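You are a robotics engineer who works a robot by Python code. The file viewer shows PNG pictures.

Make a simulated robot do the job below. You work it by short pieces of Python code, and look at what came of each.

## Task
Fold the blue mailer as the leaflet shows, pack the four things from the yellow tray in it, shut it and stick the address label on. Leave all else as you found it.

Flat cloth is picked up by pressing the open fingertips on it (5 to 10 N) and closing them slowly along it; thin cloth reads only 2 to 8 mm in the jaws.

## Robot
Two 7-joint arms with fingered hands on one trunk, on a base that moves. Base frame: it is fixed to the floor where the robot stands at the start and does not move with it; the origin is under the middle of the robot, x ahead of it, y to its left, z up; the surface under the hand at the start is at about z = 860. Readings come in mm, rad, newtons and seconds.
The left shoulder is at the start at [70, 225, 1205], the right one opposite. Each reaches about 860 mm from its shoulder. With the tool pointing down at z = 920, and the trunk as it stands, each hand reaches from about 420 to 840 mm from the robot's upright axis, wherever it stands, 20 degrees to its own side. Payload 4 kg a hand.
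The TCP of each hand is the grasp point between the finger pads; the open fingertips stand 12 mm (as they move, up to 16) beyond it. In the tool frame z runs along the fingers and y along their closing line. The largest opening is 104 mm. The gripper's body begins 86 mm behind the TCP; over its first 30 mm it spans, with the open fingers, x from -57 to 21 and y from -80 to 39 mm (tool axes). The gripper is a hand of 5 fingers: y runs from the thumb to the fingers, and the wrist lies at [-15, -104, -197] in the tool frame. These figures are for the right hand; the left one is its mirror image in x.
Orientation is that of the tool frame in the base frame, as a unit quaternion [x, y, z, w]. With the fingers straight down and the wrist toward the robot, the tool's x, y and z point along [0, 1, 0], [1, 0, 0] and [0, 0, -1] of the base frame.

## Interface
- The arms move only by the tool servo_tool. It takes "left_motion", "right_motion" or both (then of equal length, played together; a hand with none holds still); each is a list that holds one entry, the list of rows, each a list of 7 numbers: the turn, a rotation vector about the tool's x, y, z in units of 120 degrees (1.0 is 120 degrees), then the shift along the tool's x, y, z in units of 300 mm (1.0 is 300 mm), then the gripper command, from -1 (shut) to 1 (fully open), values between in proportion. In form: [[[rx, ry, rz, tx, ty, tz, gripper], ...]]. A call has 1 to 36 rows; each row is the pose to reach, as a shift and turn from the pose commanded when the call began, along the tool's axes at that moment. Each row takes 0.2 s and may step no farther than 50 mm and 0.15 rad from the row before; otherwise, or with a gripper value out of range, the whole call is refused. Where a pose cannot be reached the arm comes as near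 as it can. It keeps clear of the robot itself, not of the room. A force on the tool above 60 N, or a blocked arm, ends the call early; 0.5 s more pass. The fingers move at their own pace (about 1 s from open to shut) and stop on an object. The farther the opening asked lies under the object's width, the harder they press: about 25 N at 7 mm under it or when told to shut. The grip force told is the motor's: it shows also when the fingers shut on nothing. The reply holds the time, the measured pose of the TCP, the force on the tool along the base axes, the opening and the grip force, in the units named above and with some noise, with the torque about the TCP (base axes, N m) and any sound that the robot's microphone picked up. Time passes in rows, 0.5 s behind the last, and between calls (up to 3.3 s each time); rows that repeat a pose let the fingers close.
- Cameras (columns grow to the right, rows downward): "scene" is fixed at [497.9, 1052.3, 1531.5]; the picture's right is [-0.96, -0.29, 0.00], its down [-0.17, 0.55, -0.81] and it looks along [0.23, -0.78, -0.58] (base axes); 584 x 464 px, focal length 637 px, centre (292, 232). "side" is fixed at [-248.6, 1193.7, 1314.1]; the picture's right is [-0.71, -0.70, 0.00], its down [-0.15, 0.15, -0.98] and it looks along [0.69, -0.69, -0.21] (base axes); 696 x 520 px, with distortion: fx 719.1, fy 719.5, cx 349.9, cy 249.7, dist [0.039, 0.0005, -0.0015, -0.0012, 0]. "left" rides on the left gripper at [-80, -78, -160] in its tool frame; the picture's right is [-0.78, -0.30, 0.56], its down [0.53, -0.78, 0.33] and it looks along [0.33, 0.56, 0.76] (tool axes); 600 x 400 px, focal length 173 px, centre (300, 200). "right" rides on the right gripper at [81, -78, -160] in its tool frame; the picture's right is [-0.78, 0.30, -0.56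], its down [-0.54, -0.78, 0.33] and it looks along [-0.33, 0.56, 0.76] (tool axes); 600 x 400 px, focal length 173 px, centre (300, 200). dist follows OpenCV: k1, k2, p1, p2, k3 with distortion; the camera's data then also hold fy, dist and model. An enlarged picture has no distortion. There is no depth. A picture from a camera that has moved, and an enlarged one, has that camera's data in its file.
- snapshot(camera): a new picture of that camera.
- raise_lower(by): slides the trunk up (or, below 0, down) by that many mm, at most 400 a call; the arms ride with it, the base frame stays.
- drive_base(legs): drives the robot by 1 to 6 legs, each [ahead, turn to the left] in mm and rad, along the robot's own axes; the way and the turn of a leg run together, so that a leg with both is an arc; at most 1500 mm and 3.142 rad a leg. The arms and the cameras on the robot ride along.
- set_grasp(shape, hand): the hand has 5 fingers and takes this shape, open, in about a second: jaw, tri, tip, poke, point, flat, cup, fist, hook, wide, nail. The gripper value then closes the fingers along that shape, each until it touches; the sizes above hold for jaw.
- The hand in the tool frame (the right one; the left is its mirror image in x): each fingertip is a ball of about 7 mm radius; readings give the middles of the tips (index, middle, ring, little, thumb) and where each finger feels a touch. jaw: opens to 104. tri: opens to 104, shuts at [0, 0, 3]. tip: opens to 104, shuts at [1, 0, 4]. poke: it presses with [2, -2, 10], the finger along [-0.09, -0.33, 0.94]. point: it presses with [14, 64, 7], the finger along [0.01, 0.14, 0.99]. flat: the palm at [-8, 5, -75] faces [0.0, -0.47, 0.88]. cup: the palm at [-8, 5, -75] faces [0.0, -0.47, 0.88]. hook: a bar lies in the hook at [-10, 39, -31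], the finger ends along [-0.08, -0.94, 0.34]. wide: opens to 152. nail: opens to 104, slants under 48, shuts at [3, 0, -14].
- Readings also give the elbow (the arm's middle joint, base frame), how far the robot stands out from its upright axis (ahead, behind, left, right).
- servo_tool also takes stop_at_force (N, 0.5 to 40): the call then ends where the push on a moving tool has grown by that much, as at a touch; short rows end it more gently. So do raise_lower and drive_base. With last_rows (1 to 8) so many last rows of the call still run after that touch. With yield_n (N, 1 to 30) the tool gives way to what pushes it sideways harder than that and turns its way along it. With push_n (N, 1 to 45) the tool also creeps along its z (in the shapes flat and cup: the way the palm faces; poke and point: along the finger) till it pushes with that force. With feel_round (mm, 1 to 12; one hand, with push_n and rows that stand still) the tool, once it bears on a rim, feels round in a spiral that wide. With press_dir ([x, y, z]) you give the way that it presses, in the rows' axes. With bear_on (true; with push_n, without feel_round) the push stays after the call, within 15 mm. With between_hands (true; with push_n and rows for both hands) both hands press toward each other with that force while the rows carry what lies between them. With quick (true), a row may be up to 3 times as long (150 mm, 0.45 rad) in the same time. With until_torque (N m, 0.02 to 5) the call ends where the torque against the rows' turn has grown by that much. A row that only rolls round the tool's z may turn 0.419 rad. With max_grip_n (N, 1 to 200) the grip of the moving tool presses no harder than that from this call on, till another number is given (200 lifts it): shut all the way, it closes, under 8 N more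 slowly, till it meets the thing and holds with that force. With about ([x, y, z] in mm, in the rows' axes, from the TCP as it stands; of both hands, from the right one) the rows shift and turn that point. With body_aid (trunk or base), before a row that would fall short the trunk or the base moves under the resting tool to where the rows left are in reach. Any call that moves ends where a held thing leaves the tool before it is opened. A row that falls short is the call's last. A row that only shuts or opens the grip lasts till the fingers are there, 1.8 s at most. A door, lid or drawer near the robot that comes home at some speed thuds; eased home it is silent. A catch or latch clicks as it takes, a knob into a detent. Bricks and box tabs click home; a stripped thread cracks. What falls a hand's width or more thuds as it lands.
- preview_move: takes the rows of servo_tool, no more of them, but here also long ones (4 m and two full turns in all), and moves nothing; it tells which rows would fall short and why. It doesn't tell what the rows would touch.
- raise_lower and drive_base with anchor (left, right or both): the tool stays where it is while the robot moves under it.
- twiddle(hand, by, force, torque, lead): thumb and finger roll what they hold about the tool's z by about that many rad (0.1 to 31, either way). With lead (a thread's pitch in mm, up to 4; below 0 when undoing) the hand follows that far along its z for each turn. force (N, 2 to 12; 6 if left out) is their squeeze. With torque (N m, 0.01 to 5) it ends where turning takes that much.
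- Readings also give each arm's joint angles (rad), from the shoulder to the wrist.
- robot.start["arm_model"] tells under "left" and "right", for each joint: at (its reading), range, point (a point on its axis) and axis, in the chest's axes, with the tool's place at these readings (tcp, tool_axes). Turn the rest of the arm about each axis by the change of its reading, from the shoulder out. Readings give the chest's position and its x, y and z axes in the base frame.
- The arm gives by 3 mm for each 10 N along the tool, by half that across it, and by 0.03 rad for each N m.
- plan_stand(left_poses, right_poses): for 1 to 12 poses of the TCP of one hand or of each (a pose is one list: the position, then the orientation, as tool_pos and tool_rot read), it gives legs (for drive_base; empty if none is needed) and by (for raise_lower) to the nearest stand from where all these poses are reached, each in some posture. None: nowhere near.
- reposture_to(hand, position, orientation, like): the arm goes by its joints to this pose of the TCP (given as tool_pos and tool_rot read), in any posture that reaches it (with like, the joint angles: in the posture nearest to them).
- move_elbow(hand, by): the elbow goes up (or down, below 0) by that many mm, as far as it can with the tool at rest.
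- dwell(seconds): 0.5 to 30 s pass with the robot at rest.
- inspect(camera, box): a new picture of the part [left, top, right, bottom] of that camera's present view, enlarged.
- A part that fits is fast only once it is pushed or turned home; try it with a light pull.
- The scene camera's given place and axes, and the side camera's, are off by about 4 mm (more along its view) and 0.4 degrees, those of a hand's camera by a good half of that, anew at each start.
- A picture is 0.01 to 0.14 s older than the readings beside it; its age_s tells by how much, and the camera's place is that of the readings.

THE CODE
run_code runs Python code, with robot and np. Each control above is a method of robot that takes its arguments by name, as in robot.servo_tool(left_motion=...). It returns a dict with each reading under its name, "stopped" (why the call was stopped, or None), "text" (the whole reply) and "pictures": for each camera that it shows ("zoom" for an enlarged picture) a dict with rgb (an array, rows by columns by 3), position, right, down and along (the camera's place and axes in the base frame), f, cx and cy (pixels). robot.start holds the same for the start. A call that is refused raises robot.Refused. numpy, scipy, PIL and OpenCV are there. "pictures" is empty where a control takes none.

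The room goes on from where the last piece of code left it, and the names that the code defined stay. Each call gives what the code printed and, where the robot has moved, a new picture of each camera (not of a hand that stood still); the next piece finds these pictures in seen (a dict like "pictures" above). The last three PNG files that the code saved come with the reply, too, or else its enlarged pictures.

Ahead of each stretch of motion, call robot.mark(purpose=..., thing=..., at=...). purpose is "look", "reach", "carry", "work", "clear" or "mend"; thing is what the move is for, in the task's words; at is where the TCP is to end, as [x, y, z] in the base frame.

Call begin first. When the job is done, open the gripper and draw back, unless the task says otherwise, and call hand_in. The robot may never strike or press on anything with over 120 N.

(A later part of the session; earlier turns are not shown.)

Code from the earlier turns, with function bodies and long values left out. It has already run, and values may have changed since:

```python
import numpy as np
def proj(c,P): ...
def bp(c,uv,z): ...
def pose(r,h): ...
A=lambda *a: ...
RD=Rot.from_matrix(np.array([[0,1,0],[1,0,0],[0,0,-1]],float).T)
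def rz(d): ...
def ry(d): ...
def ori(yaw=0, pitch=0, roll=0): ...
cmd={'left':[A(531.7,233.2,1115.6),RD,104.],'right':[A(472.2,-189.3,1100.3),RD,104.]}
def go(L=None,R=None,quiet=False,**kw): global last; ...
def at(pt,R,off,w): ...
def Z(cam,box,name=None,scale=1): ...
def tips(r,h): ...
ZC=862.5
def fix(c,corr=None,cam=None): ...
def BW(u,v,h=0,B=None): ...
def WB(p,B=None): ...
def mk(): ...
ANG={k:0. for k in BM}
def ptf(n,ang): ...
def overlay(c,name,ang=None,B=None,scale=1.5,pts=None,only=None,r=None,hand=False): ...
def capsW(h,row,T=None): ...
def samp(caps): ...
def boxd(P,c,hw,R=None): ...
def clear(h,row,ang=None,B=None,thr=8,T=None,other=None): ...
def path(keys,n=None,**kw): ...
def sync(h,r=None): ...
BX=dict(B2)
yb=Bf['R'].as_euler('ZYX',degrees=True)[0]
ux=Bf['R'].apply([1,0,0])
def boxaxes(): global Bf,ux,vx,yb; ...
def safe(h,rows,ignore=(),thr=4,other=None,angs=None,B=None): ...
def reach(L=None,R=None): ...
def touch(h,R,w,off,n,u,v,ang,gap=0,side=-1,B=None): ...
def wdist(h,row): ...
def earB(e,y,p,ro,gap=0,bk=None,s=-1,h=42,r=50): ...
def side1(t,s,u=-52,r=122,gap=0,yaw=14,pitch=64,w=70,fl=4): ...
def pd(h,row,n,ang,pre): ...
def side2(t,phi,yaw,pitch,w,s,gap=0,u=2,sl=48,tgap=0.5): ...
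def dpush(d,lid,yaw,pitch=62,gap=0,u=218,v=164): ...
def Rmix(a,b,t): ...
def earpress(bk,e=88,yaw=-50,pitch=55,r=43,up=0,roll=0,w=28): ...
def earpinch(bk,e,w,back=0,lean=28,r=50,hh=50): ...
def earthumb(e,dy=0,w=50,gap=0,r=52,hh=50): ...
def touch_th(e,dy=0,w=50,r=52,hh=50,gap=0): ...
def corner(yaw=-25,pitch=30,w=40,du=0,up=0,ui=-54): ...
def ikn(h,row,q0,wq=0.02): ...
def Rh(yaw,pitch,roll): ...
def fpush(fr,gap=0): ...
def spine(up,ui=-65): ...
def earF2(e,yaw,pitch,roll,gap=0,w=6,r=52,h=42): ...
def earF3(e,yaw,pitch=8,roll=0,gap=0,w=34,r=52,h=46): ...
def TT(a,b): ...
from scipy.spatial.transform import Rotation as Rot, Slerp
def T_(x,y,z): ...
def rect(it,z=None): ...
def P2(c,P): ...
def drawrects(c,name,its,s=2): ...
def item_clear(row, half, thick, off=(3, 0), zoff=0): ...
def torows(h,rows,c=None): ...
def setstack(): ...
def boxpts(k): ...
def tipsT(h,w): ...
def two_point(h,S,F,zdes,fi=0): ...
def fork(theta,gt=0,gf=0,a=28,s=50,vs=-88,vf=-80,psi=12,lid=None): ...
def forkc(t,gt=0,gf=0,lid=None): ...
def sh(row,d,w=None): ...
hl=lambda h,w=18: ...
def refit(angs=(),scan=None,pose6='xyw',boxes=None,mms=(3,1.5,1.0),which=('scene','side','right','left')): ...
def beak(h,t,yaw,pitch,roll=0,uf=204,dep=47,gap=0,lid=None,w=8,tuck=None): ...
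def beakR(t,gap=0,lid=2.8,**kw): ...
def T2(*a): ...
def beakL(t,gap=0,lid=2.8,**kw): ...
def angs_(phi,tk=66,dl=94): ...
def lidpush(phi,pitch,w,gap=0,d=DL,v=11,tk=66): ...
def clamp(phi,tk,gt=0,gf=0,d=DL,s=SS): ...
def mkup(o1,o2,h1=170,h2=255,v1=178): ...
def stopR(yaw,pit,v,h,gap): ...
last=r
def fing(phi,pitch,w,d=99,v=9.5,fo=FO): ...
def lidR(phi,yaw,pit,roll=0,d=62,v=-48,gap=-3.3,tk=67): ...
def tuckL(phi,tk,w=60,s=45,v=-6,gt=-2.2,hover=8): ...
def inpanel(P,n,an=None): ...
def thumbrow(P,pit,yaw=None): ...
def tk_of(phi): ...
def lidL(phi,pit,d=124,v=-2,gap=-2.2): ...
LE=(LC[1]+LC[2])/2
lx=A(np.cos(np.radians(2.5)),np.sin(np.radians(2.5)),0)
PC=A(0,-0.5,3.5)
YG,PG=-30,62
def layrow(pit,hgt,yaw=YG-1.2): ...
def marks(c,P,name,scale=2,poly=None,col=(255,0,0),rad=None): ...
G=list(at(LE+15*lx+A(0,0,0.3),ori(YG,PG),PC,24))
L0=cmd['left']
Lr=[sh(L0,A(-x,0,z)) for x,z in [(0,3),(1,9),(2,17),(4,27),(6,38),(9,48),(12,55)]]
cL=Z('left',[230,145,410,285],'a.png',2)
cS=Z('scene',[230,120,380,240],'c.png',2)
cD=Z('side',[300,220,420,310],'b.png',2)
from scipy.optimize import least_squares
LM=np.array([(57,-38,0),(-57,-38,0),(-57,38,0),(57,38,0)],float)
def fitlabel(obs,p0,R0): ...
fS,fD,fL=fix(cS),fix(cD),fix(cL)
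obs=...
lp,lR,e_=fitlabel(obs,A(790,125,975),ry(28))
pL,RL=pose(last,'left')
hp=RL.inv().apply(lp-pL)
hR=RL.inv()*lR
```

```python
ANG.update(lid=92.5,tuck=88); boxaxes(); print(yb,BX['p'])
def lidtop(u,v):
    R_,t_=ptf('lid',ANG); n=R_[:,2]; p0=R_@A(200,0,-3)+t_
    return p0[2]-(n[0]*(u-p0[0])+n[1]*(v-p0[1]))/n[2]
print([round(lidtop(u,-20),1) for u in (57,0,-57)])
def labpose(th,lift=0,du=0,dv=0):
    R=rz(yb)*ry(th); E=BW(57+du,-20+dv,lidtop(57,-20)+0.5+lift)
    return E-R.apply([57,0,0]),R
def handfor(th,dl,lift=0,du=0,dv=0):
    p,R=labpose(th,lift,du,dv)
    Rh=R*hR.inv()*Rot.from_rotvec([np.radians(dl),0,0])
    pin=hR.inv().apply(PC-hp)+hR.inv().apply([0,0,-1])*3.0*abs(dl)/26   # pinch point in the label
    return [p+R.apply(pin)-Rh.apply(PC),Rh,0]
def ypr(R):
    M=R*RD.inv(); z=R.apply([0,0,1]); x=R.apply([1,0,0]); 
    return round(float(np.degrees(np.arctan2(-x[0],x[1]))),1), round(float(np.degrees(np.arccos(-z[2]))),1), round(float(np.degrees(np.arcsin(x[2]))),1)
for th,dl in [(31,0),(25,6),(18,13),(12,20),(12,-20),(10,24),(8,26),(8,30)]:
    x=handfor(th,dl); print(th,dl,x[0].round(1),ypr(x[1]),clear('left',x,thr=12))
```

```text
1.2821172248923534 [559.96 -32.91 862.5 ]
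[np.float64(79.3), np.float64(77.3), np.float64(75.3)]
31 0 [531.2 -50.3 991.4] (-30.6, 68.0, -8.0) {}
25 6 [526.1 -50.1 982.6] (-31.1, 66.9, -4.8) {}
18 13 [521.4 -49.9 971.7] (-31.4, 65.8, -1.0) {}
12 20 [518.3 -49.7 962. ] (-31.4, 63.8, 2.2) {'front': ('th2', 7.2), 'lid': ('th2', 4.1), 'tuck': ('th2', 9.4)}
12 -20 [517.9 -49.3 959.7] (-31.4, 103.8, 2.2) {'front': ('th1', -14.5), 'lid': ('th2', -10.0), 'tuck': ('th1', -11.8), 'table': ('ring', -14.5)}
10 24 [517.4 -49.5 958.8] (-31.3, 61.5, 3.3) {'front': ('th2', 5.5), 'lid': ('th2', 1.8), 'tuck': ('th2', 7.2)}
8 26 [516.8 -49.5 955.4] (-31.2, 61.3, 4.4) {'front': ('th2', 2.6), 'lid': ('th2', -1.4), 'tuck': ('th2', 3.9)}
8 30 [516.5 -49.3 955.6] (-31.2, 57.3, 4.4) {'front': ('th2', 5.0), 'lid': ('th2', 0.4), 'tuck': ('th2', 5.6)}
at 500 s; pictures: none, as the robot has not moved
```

```python
sync('left'); cmd['left'][2]=0
L0=cmd['left']; H0=handfor(31,0,lift=10)
k1=sh(L0,A(-6,-3,18)); k2=[A(640,35,1024),Rmix(L0[1],H0[1],0.55),0]; k3=sh(H0,A(12,10,14))
Lr=path([L0,k1,k2,k3,H0],n=13)
def labelat(row): return row[0]+row[1].apply(hp+hR.apply(LM))
print([round(float(labelat(x)[:,2].min())) for x in Lr])
if safe('left',Lr,thr=10,other=[cmd['right']]) and reach(L=Lr+[handfor(13,24)]):
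    robot.mark(purpose='carry',thing='address label',at=[float(x) for x in handfor(13,24)[0]])
    r=go(L=Lr+[Lr[-1]])
    cs=refit((),mms=(2,1.5,1.0))
    pL,RL=pose(last,'left'); LP=labelat([pL,RL,0])
    cL=Z('left',[230,145,410,285]); cS=Z('scene',[365,100,505,210]); cR=Z('right',[120,110,330,300]); cD=Z('side',[430,220,570,325])
    marks(cL,[],'a.png',2,poly=[LP]); marks(cS,[],'b.png',2,poly=[LP]); marks(cR,[],'c.png',2,poly=[LP])
    print(np.array([WB(p) for p in LP]).round(1))
```

```text
[944, 956, 961, 965, 968, 970, 972, 972, 972, 970, 967, 957, 952]
t 502.5 stopped: None
  left p [ 533.2  -51.2 1000. ] dp [ 2.02 -0.89 -1.36] dR [-0.1 -0.2 -0.2] F [-0.2, 0.2, -1.2] T [0.04, 0.0, 0.0] w 1.9 gf 14.8 q [ 0.63  0.44 -1.87  1.7  -1.46 -1.31  2.25]
  right p [ 595.3 -155.5 1013.9] dp [ 1.89 -0.43 -1.59] dR [ 0.2 -0.2 -0.1] F [0.6, 0.0, -0.1] T [0.03, -0.01, -0.01] w 6.5 gf 0.1 q [ 1.1   0.99 -1.83  1.49  0.23  0.85  0.78]
   | left_touch: [[-7.6, 4.0, 2.2], [10.3, 1.0, 2.6], [26.2, -1.4, -0.9], -, [-0.6, 1.8, 1.4]]
   | left joints allow a turn about the tool's z of: [3.491, -2.793]
box [560.05 -32.06 862.5 ] [1.38 0.   0.  ] {'front': np.float64(92.7), 'back': np.float64(89.5), 'lid': 92.5, 'tuck': 88, 'feL': np.float64(89.4), 'beL': np.float64(92.8), 'dustL': 91, 'outL': 90, 'spL': 88, 'inL': 92, 'feR': 91, 'beR': 91, 'dustR': 89, 'outR': 90, 'spR': 86, 'inR': 94}
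[[ 58.8 -60.3  88.7]
 [-39.1 -59.7 147.2]
 [-38.7  16.3 147. ]
 [ 59.2  15.7  88.6]]
at 503 s; pictures: scene, left, side, a.png, b.png, c.png
```

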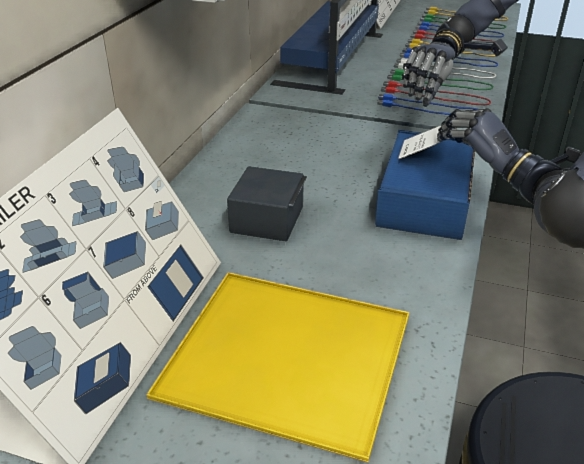

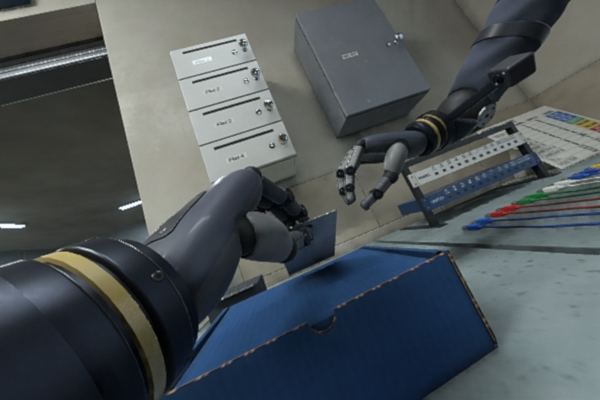

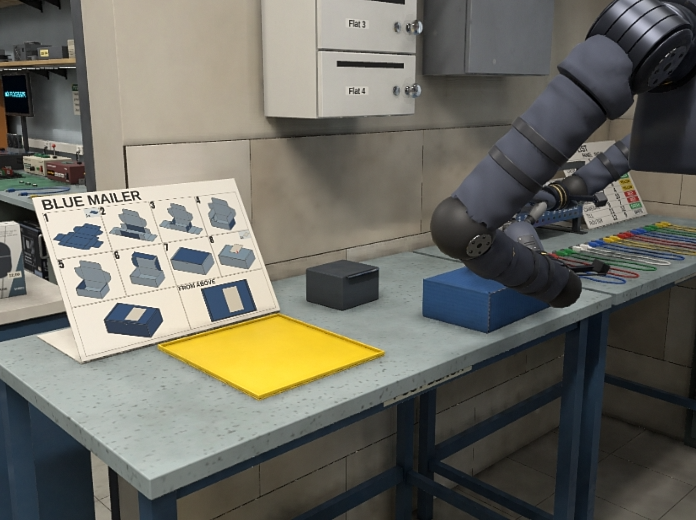

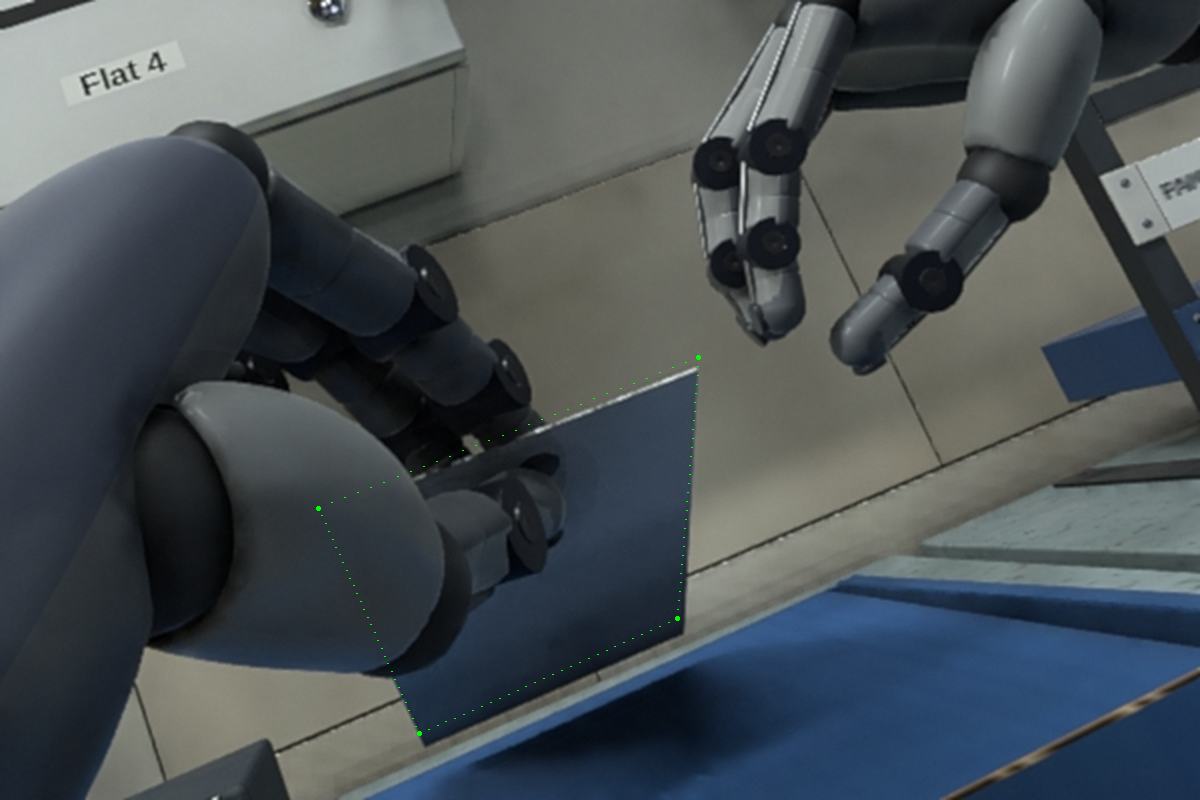

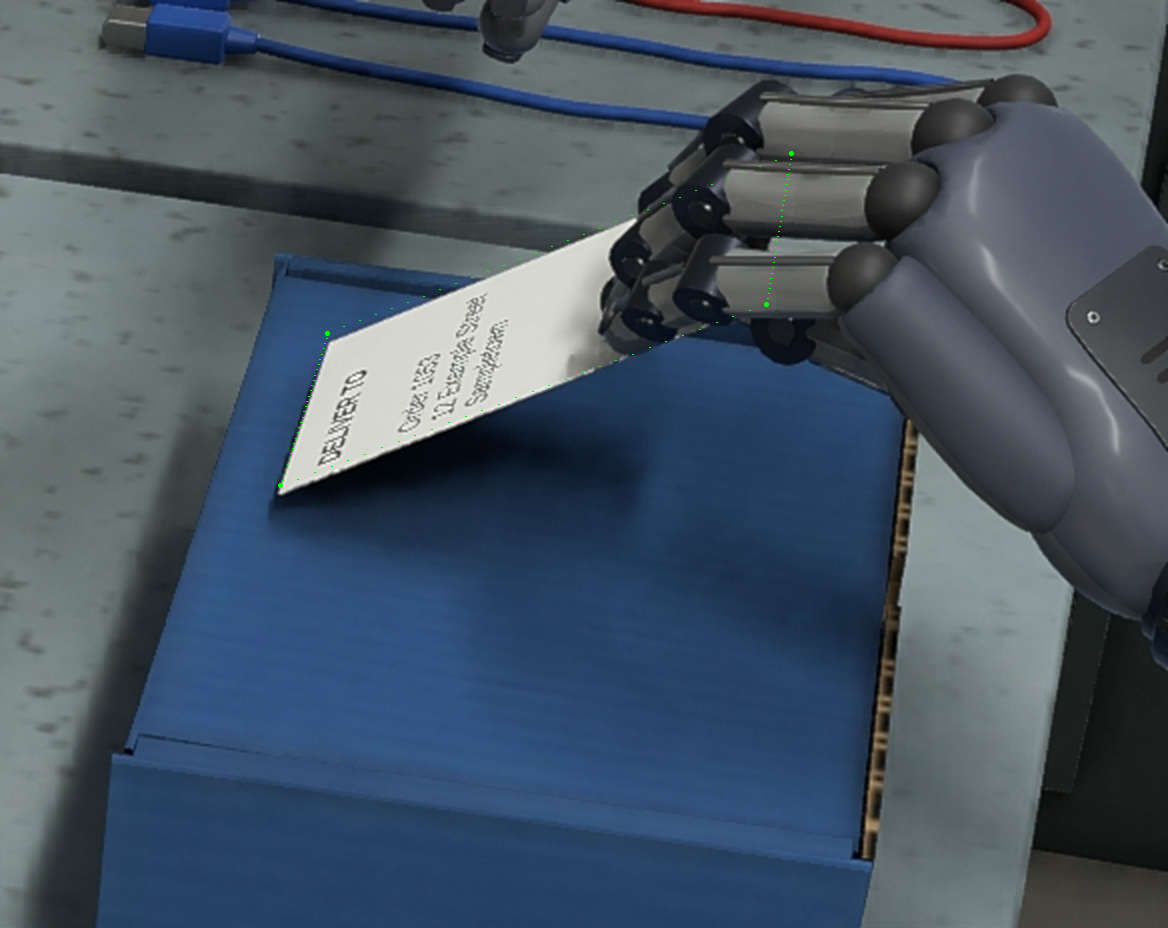

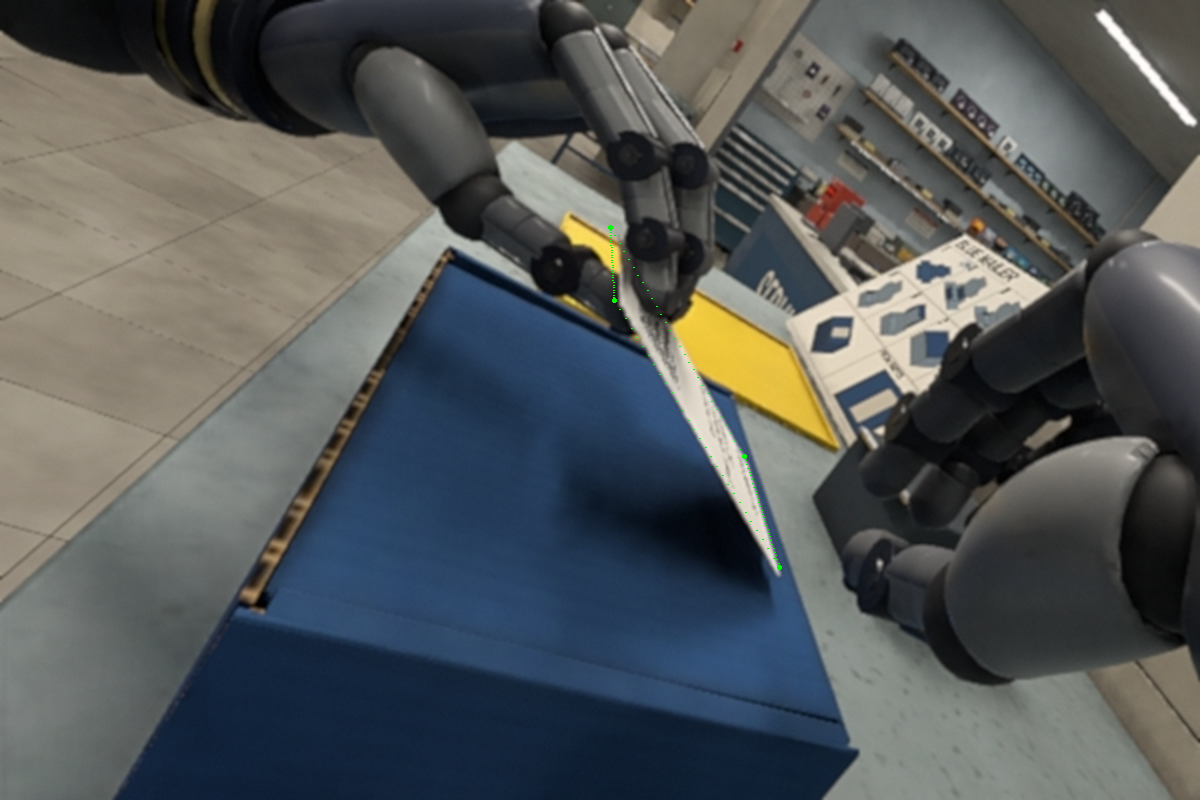

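```python
fS,fL,fR=fix(cS),fix(cL),fix(cR)
obs=[(fS,3,A(278,494)/2),(fS,0,A(330,342)/2),(fL,1,A(698,367)/2),(fL,0,A(684,633)/2),(fL,3,A(426,746)/2),(fR,0,A(779,576)/2)]
lp,lR,e_=fitlabel(obs,LP.mean(0),RL*hR)
print(lp,lR.as_euler('ZYX',degrees=True),e_); print(np.array([WB(p) for p in lp+lR.apply(LM)]).round(1))
for uv,h_ in [((112,754),79),((872,862),77),((277,256),79),((140,735),80)]:
    print(uv,WB(bp(fS,A(*uv)/2,ZC+h_)).round(1))
hp=RL.inv().apply(lp-pL); hR=RL.inv()*lR; print(hp,hR.as_matrix().round(2))
seqL=[(31,0,4),(31,0.5,0),(27,5,0),(22,11,0),(17.5,17,0),(14.5,22,0),(13,24,0)]
Lr=[handfor(*s_) for s_ in seqL]
def labR(th,x=40,y=0,gap=0,yaw=75,pit=35):
    p,R=labpose(th); return list(at(p+R.apply([x,y,7.0+gap]),ori(yb+yaw,pit),tipsT('right',8)[4],8))
RH=labR(13,gap=14); 
Rr=path([cmd['right'],[A(600,-90,1010),Rmix(cmd['right'][1],RH[1],0.6),8],RH],n=len(Lr)+1)
Lr2=Lr+[Lr[-1]]
def labdist(h,row,th):
    p,R=labpose(th); P,rad,N=samp(capsW(h,row)); d=boxd(P,p,A(57,38,0.3),R)-rad; i=d.argmin(); return N[i],round(float(d[i]),1)
for l_,r_,s_ in zip(Lr2,Rr,seqL+[seqL[-1]]): print(l_[0].round(1),r_[0].round(1),clear('left',l_,thr=8,other=r_),clear('right',r_,thr=8),labdist('right',r_,s_[0]))
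print(reach(L=Lr2+[Lr2[-1]],R=Rr+[labR(13)]), labdist('right',labR(13),13),clear('right',labR(13),thr=8,other=Lr[-1]))
```

```text
[571.63 -54.07 977.95] [ 0.44 31.76 -0.29] [-0.4  0.5 -0.9  0.4  0.2 -0.2 -0.  -1.2  0.1 -0.3 -1.4 -0.2]
[[ 59.  -61.1  85.6]
 [-37.9 -59.5 145.6]
 [-36.9  16.5 145.3]
 [ 60.   14.9  85.3]]
(112, 754) [ 78.7 123.   79. ]
(872, 862) [-76.8 120.   77. ]
(277, 256) [  77.7 -117.    79. ]
(140, 735) [ 74.1 115.5  80. ]
[20.12 -5.08 39.25] [[ 0.51  0.85  0.16]
 [-0.15 -0.09  0.98]
 [ 0.85 -0.53  0.08]]
[529.9 -49.6 997.2] [ 594.  -148.  1015.4] {} {} ('idx3', 62.4)
[529.9 -49.6 993.2] [ 595.6 -129.5 1014.6] {} {} ('idx3', 51.7)
[526.3 -49.5 987.4] [ 597.5 -110.7 1012.9] {} {} ('th3', 43.9)
[522.3 -49.3 979.8] [ 599.6  -93.1 1010.5] {} {} ('th3', 39.6)
[519.2 -49.1 972.6] [ 601.8  -76.7 1005.4] {} {} ('th3', 37.4)
[517.4 -48.9 967.8] [604.2 -61.2 994.5] {} {} ('th3', 29.4)
[516.6 -48.9 965.2] [606.7 -47.8 981.2] {} {} ('th3', 17.8)
[516.6 -48.9 965.2] [607.6 -43.  975.8] {} {} ('th3', 12.9)
True ('th3', -1.1) {'lid': ('th3', 3.9)}
at 503 s; pictures: scene, side
```

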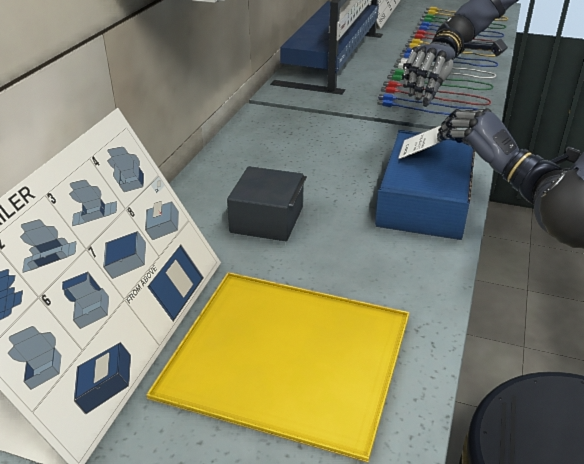

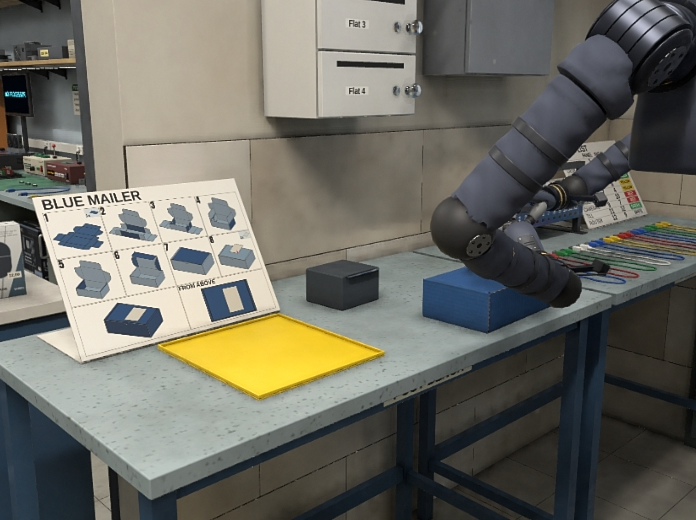

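```python
sync('left'); sync('right'); cmd['left'][2]=0; cmd['right'][2]=8
Lr=[handfor(*s_,du=0.3,dv=1.2) for s_ in seqL]; Lr2=Lr+[Lr[-1]]
Rr=path([cmd['right'],[A(600,-90,1010),Rmix(cmd['right'][1],RH[1],0.6),8],RH],n=len(Lr)+1)
r=go(L=Lr2,R=Rr)
pL,RL=pose(last,'left'); p_,R_=labpose(13,du=0.3,dv=1.2); LP=p_+R_.apply(LM)
cL=Z('left',[230,145,410,285]); cS=Z('scene',[365,100,505,210]); cR=Z('right',[120,110,360,330])
marks(cL,[],'a.png',2,poly=[LP]); marks(cS,[],'b.png',2,poly=[LP]); marks(cR,[],'c.png',2,poly=[LP])
```

```text
t 504.5 stopped: None
  left p [516.7 -47.4 966.2] dp [-0.21  0.26  0.95] dR [-0.2 -0.   0.3] F [-0.3, -0.3, 0.1] T [0.02, -0.03, -0.02] w 1.6 gf 15.0 q [ 0.63  0.46 -1.91  1.74 -1.37 -1.25  2.03]
  right p [605.1 -42.3 975.3] dp [-2.49  0.75 -0.53] dR [-0.2  0.3  0.2] F [0.0, 0.2, 0.2] T [0.0, -0.02, -0.04] w 6.5 gf 0.1 q [ 1.14  0.75 -1.88  1.54  0.22  0.43  0.83]
   | left_touch: [[-6.1, 3.6, 3.5], [10.0, 1.1, 4.0], [28.3, -0.8, 1.0], -, [-0.5, 1.4, 0.6]]
   | left joints allow a turn about the tool's z of: [3.142, -2.618]
   | right joints allow a turn about the tool's z of: [2.967, -4.363]
at 505 s; pictures: scene, right, left, side, a.png, b.png, c.png
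```

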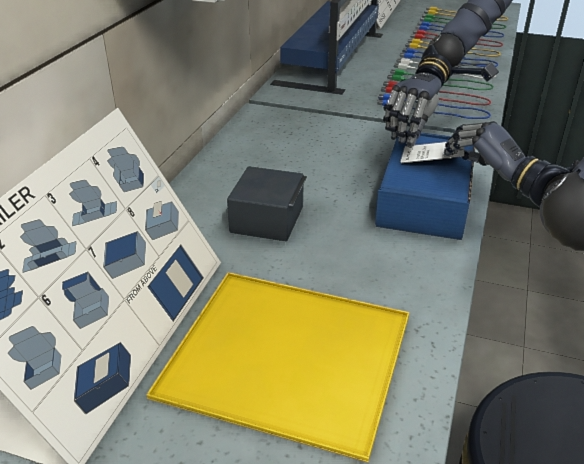

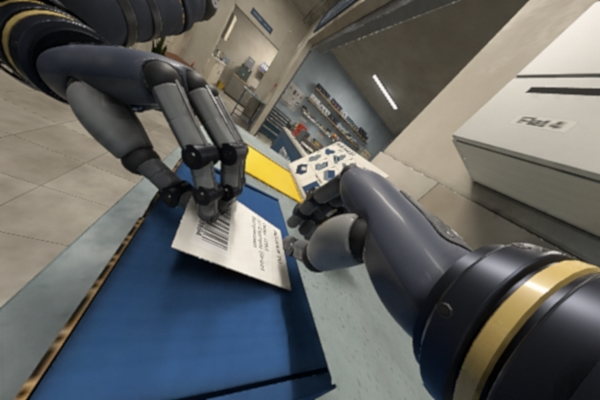

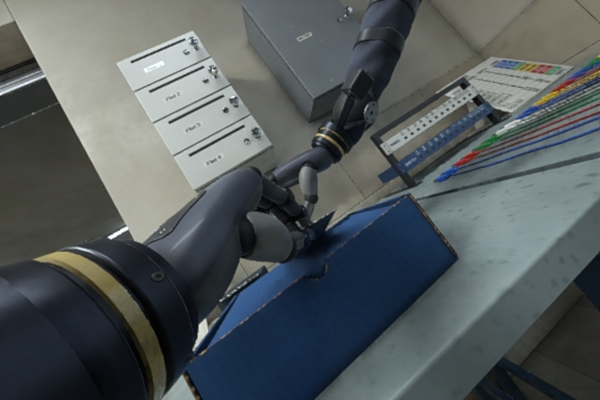

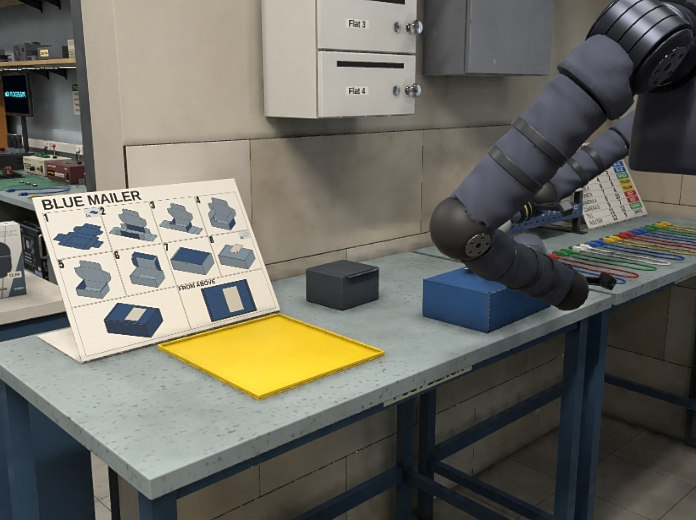

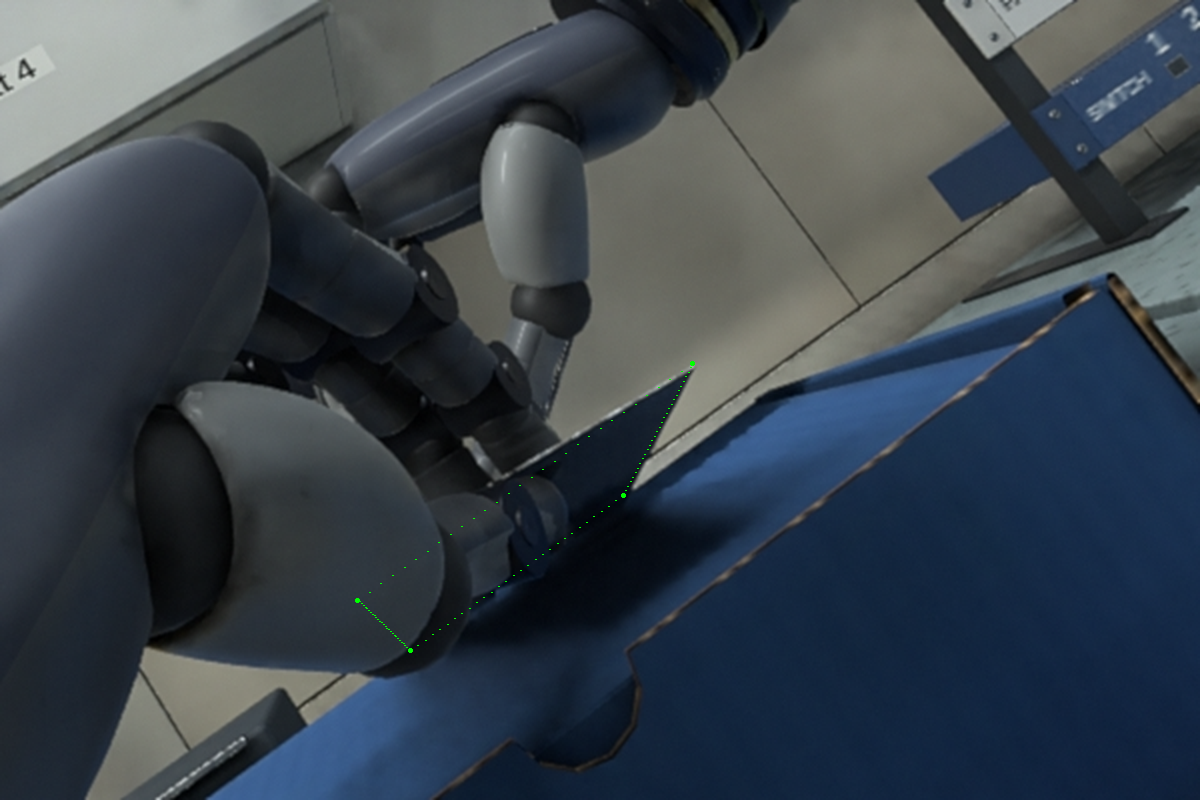

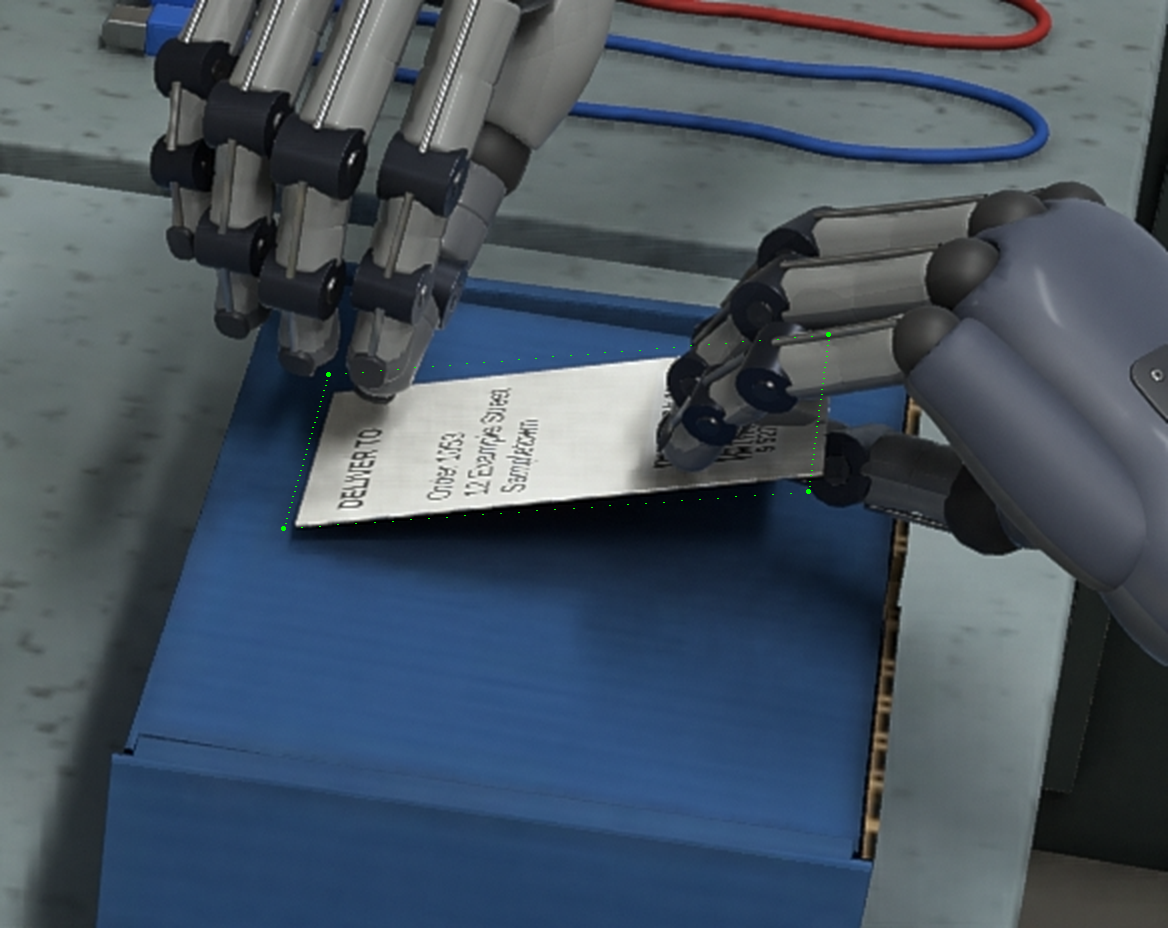

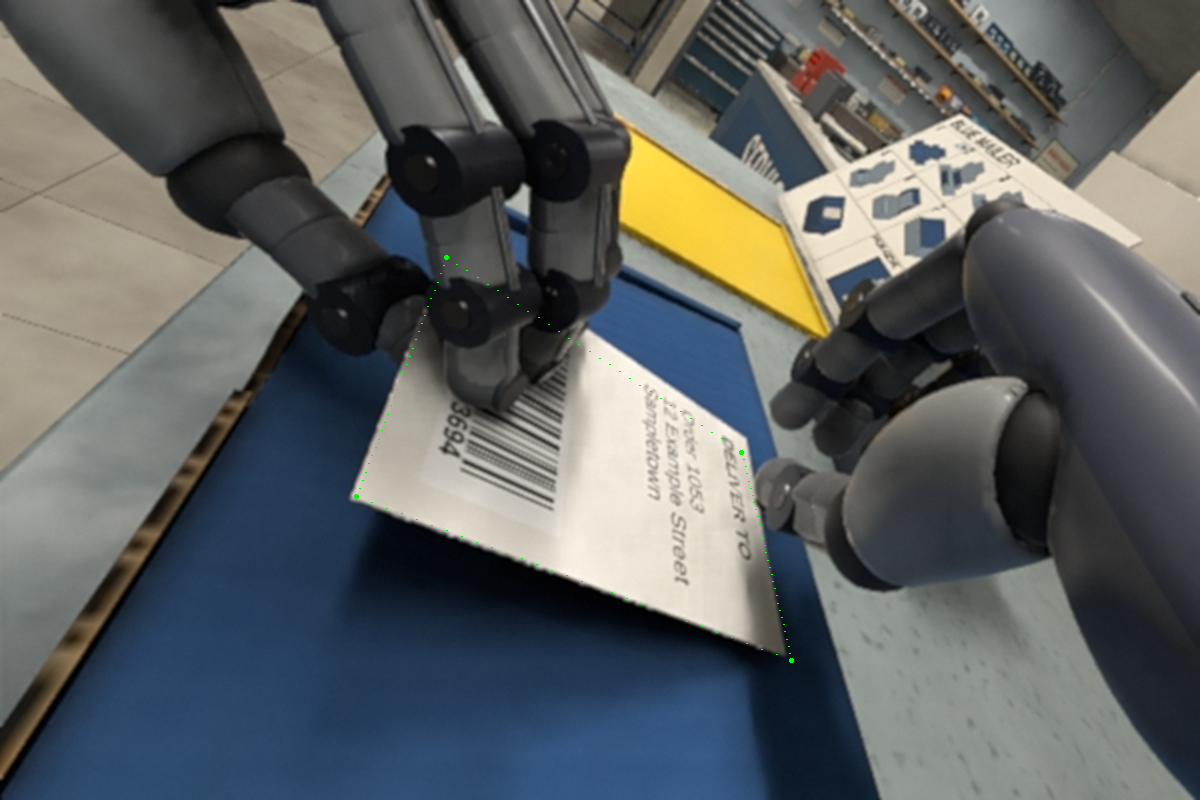

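```python
fS,fL,fR=fix(cS),fix(cL),fix(cR)
obs=[(fS,3,A(295,526)/2),(fS,0,A(331,394)/2),(fS,2,A(821,474)/2),(fL,1,A(695,366)/2),(fR,0,A(786,655)/2),(fR,1,A(350,496)/2),(fR,3,A(746,438)/2)]
lp,lR,e_=fitlabel(obs,LP.mean(0),R_)
print(lp,lR.as_euler('ZYX',degrees=True),e_); print(np.array([WB(p) for p in lp+lR.apply(LM)]).round(1))
print('tips in label',lR.inv().apply(tips(last,'left')-lp).round(1)); print('R tips in label',lR.inv().apply(tips(last,'right')-lp).round(1))
print('thumb L box',WB(tips(last,'left')[4]),clear('left',[pL,RL,0],thr=15))
```

```text
[561.03 -49.24 956.47] [ 2.98 13.69  4.35] [-0.9 -0.8 -0.2 -1.  -0.6 -0.2  0.1  0.1 -1.3 -0.7  0.   0.3 -1.4  0.2]
[[ 56.3 -53.5  77.7]
 [-54.4 -56.6 104.7]
 [-55.2  19.1 110.3]
 [ 55.6  22.2  83.3]]
tips in label [[-45.1  -4.5   5. ]
 [-36.2  10.9   5.3]
 [-30.2  25.2   6.8]
 [-31.5  44.3  11.5]
 [-44.1   3.2  -5.9]]
R tips in label [[35.4 19.4 29.4]
 [51.3 15.8 33.5]
 [66.   9.8 40.7]
 [75.2  0.4 55.3]
 [37.3 -1.7 20.1]]
thumb L box [-43.72 -14.79  98.92] {'front': ('th2', 13.0), 'lid': ('th2', 9.9), 'tuck': ('th2', 14.7)}
at 505 s; pictures: none, as the robot has not moved
```

```python
sync('right'); cmd['right'][2]=8
tgt=lp+lR.apply([42,-1,7.0+1.0])
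r1=list(at(tgt,cmd['right'][1],tipsT('right',8)[4],8))
r1=sh(cmd['right'],tgt-tips(last,'right')[4])
Rr=path([cmd['right'],r1],n=3)
robot.mark(purpose='work',thing='address label',at=[float(x) for x in r1[0]-A(0,0,4)])
r=go(R=Rr,quiet=True)
dn=cmd['right'][1].inv().apply([0,0,-1])
r=go(R=[cmd['right']]*5,push_n=3.5,press_dir=[float(x) for x in dn],bear_on=True)
cS=Z('scene',[365,100,505,210],'b.png',2); cR=Z('right',[120,110,360,330],'c.png',2)
```

```text
t 506.7 stopped: None
  left p [516.6 -47.4 966.2] dp [-0.31  0.26  0.95] dR [-0.2 -0.1  0.5] F [-0.7, 0.8, 0.2] T [-0.05, -0.02, 0.02] w 1.4 gf 14.9 q [ 0.63  0.46 -1.91  1.74 -1.37 -1.25  2.03]
  right p [607.2 -40.8 960.5] dp [0.15 0.09 0.16] dR [0. 0. 0.] F [1.0, 0.7, 0.9] T [0.0, 0.0, 0.0] w 8.4 gf 0.0 q [ 1.1   0.72 -1.87  1.49  0.22  0.45  0.81]
   | left_mean force: [-0.25, 0.04, 0.38]
   | left_touch: [[-6.3, 3.0, 3.1], [10.0, 0.8, 3.9], -, -, [0.3, 1.0, 0.6]]
   | right_mean force: [-0.02, 0.08, 1.39]
   | right_still pressing with: 3.5
   | right_touch: [-, -, -, -, [3.2, -14.1, 11.8]]
   | right joints allow a turn about the tool's z of: [2.793, -4.363]
at 507 s; pictures: scene, right, side, b.png, c.png
```

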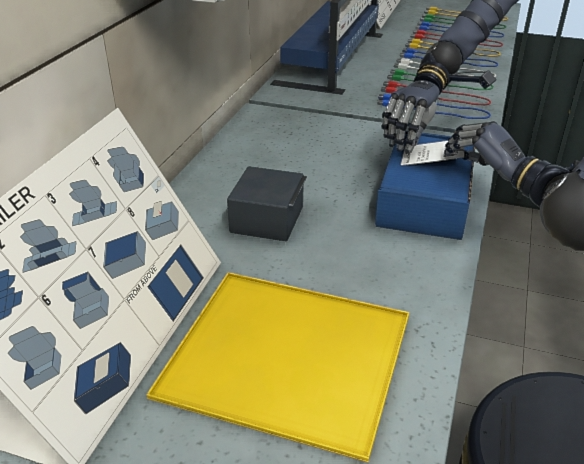

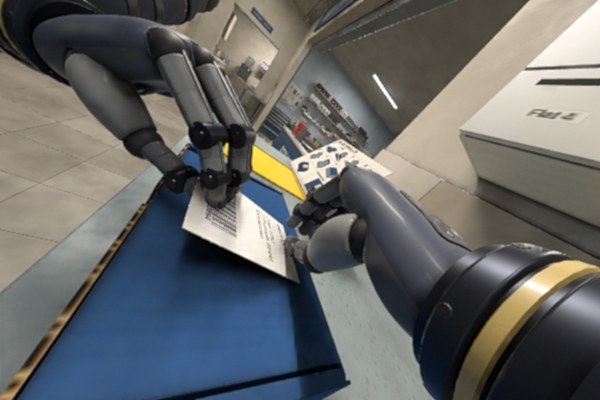

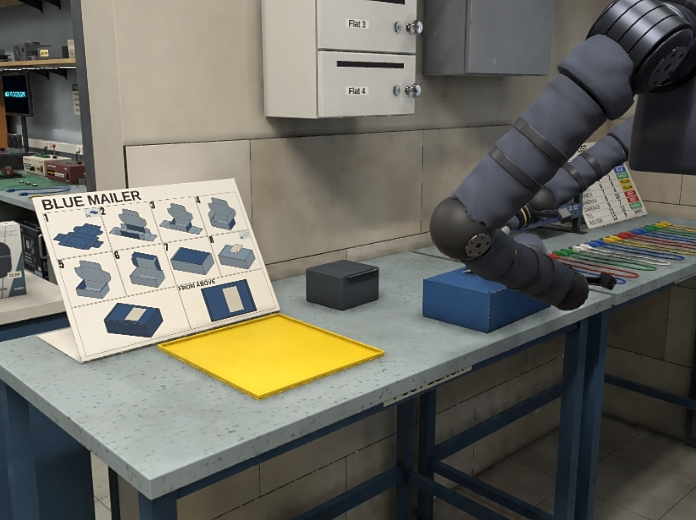

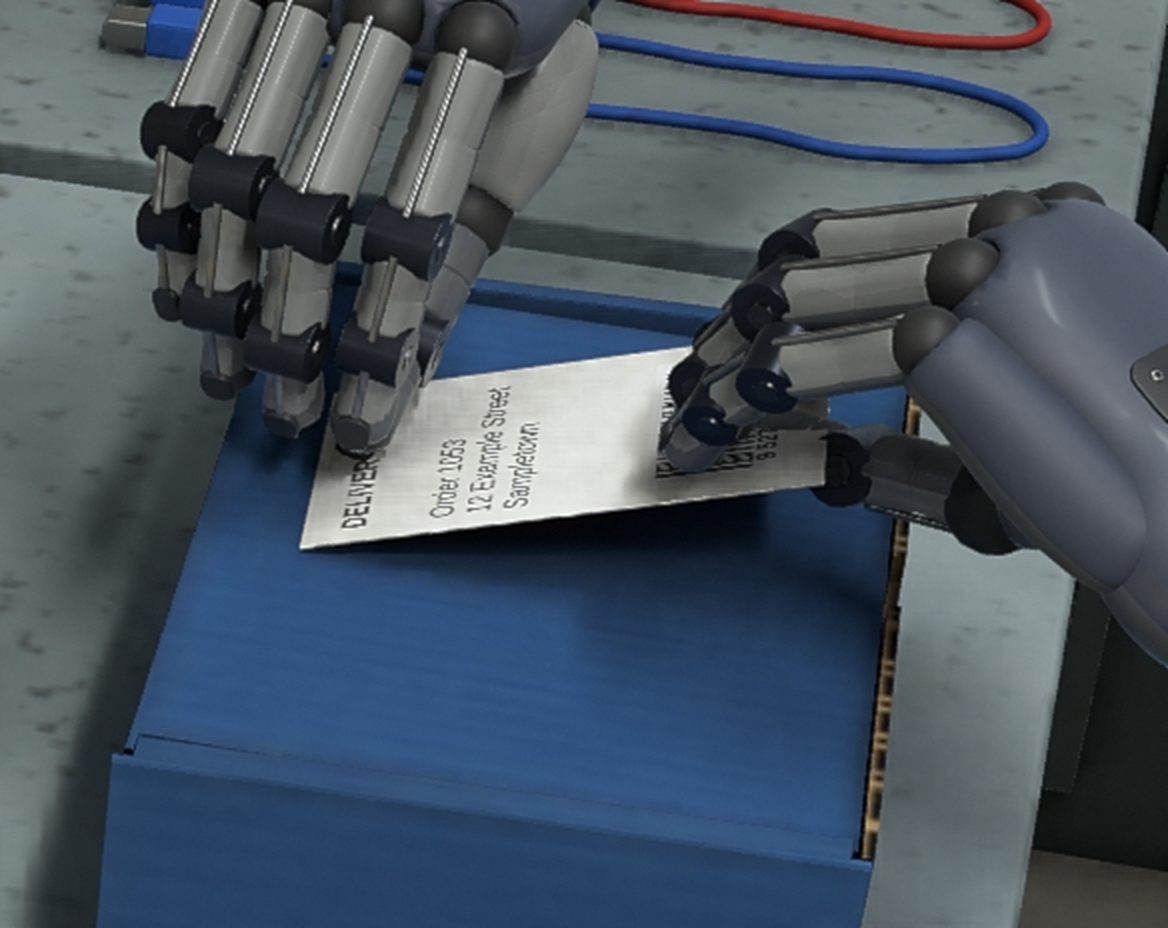

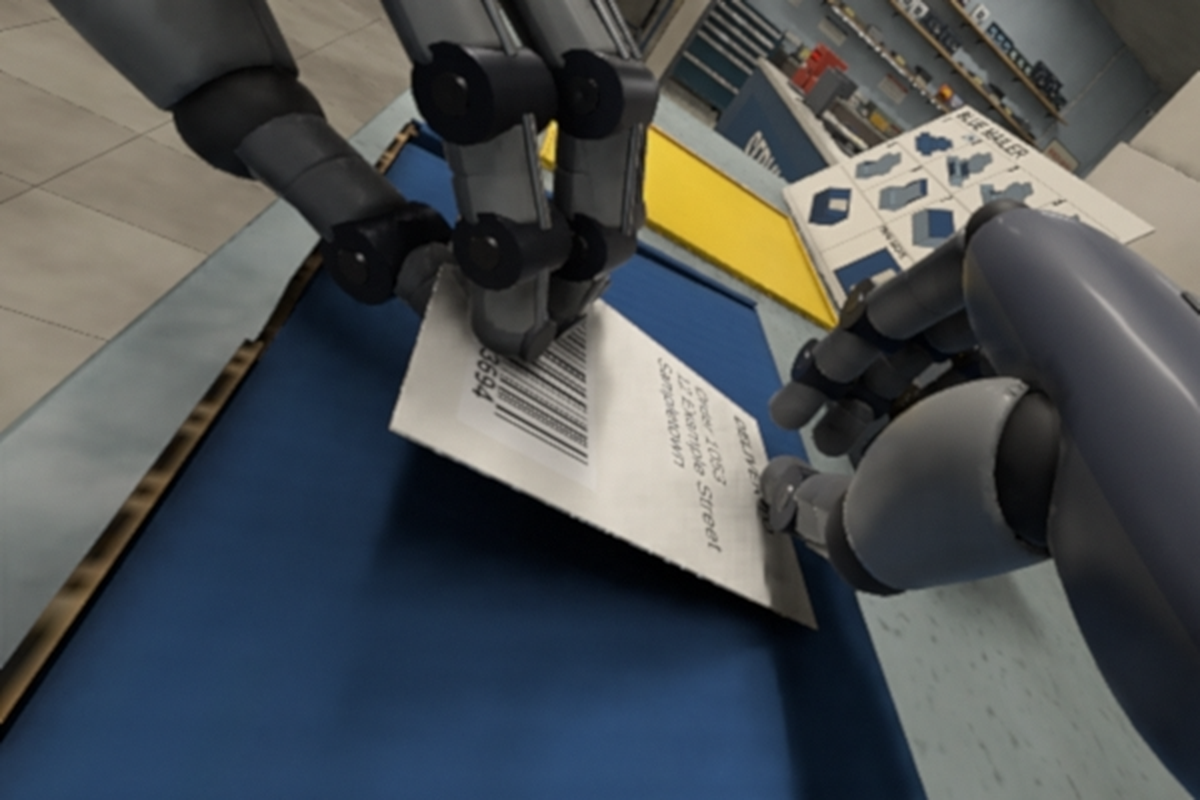

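```python
fS,fR=fix(cS),fix(cR)
obs=[(fS,3,A(301,548)/2),(fS,2,A(824,483)/2),(fR,0,A(818,629)/2),(fR,1,A(390,428)/2),(fR,3,A(753,421)/2)]
lp,lR,e_=fitlabel(obs,lp,lR)
print(lp,lR.as_euler('ZYX',degrees=True),e_); print(np.array([WB(p) for p in lp+lR.apply(LM)]).round(1))
print(WB(bp(fS,A(301,548)/2,ZC+79)),WB(bp(fR,A(818,629)/2,ZC+79)),WB(bp(fR,A(753,421)/2,ZC+79)))
c=Z('right',[0,100,400,400]); overlay(c,'a.png',scale=2)
```

```text
[560.1  -50.36 955.44] [ 3.16 15.22 -0.78] [-0.4 -0.7 -0.  -0.  -0.3 -0.5  0.1  0.2 -0.6  0.4]
[[ 55.9 -54.6  78.5]
 [-54.  -58.  108.4]
 [-56.7  18.  107.4]
 [ 53.3  21.4  77.5]]
[52.46 25.52 79.  ] [ 55.53 -55.49  79.  ] [52.64 20.29 79.  ]
at 507 s; pictures: a.png
```

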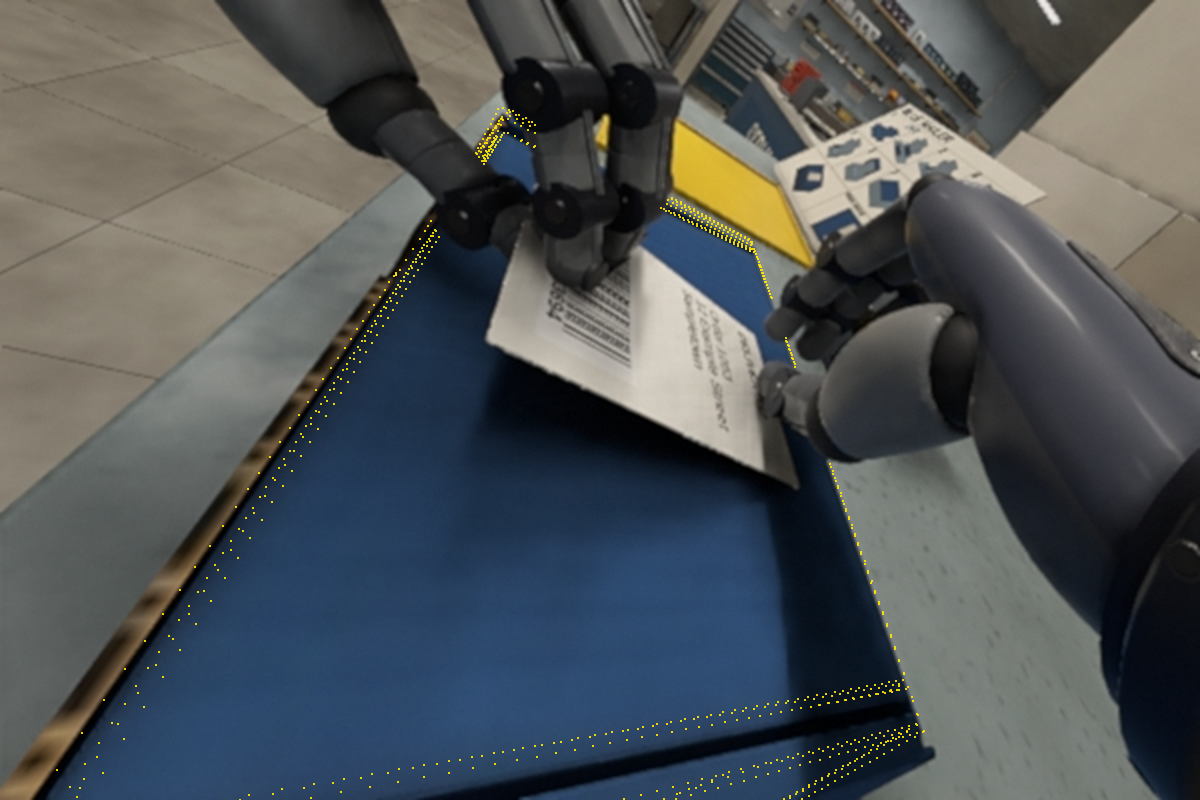

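```python
sync('left'); L0=cmd['left']; 
Lr=[sh(L0,A(0,0,0.5),13)]+[sh(L0,-d*ux+A(0,0,z),w) for d,z,w in [(4,0.5,14),(10,0,14),(17,0,14),(25,0,14),(36,1,16),(50,4,20)]]
safe('left',Lr,thr=3)
robot.mark(purpose='clear',thing='address label',at=[float(x) for x in Lr[-1][0]])
r=go(L=Lr+[Lr[-1]]*2)
cS=Z('scene',[365,100,505,210],'b.png',2); cR=Z('right',[120,110,360,330],'c.png',2); cL=Z('left',[230,145,410,285],'a.png',2)
```

```text
t 509.5 stopped: None
  left p [465.3 -48.9 971. ] dp [-1.31 -0.3   0.8 ] dR [ 0.   0.1 -0.2] F [0.1, 0.2, 0.5] T [0.01, 0.02, 0.04] w 19.9 gf 0.0 q [ 0.56  0.46 -1.96  1.81 -1.42 -1.33  1.94]
  right p [608.  -40.1 957.7] dp [ 0.95  0.79 -2.64] dR [-0.2  0.1 -0.1] F [0.3, -1.4, 1.7] T [-0.02, 0.01, -0.02] w 7.5 gf 0.0 q [ 1.1   0.72 -1.86  1.48  0.22  0.46  0.81]
   | left_mean force: [-0.28, 0.16, 0.02]
   | right_mean force: [0.28, -0.56, 2.51]
   | right_still pressing with: 3.5
   | right_touch: [-, -, -, -, [4.3, -16.3, 12.3]]
   | left joints allow a turn about the tool's z of: [2.967, -2.618]
at 510 s; pictures: scene, left, side, b.png, c.png, a.png
```

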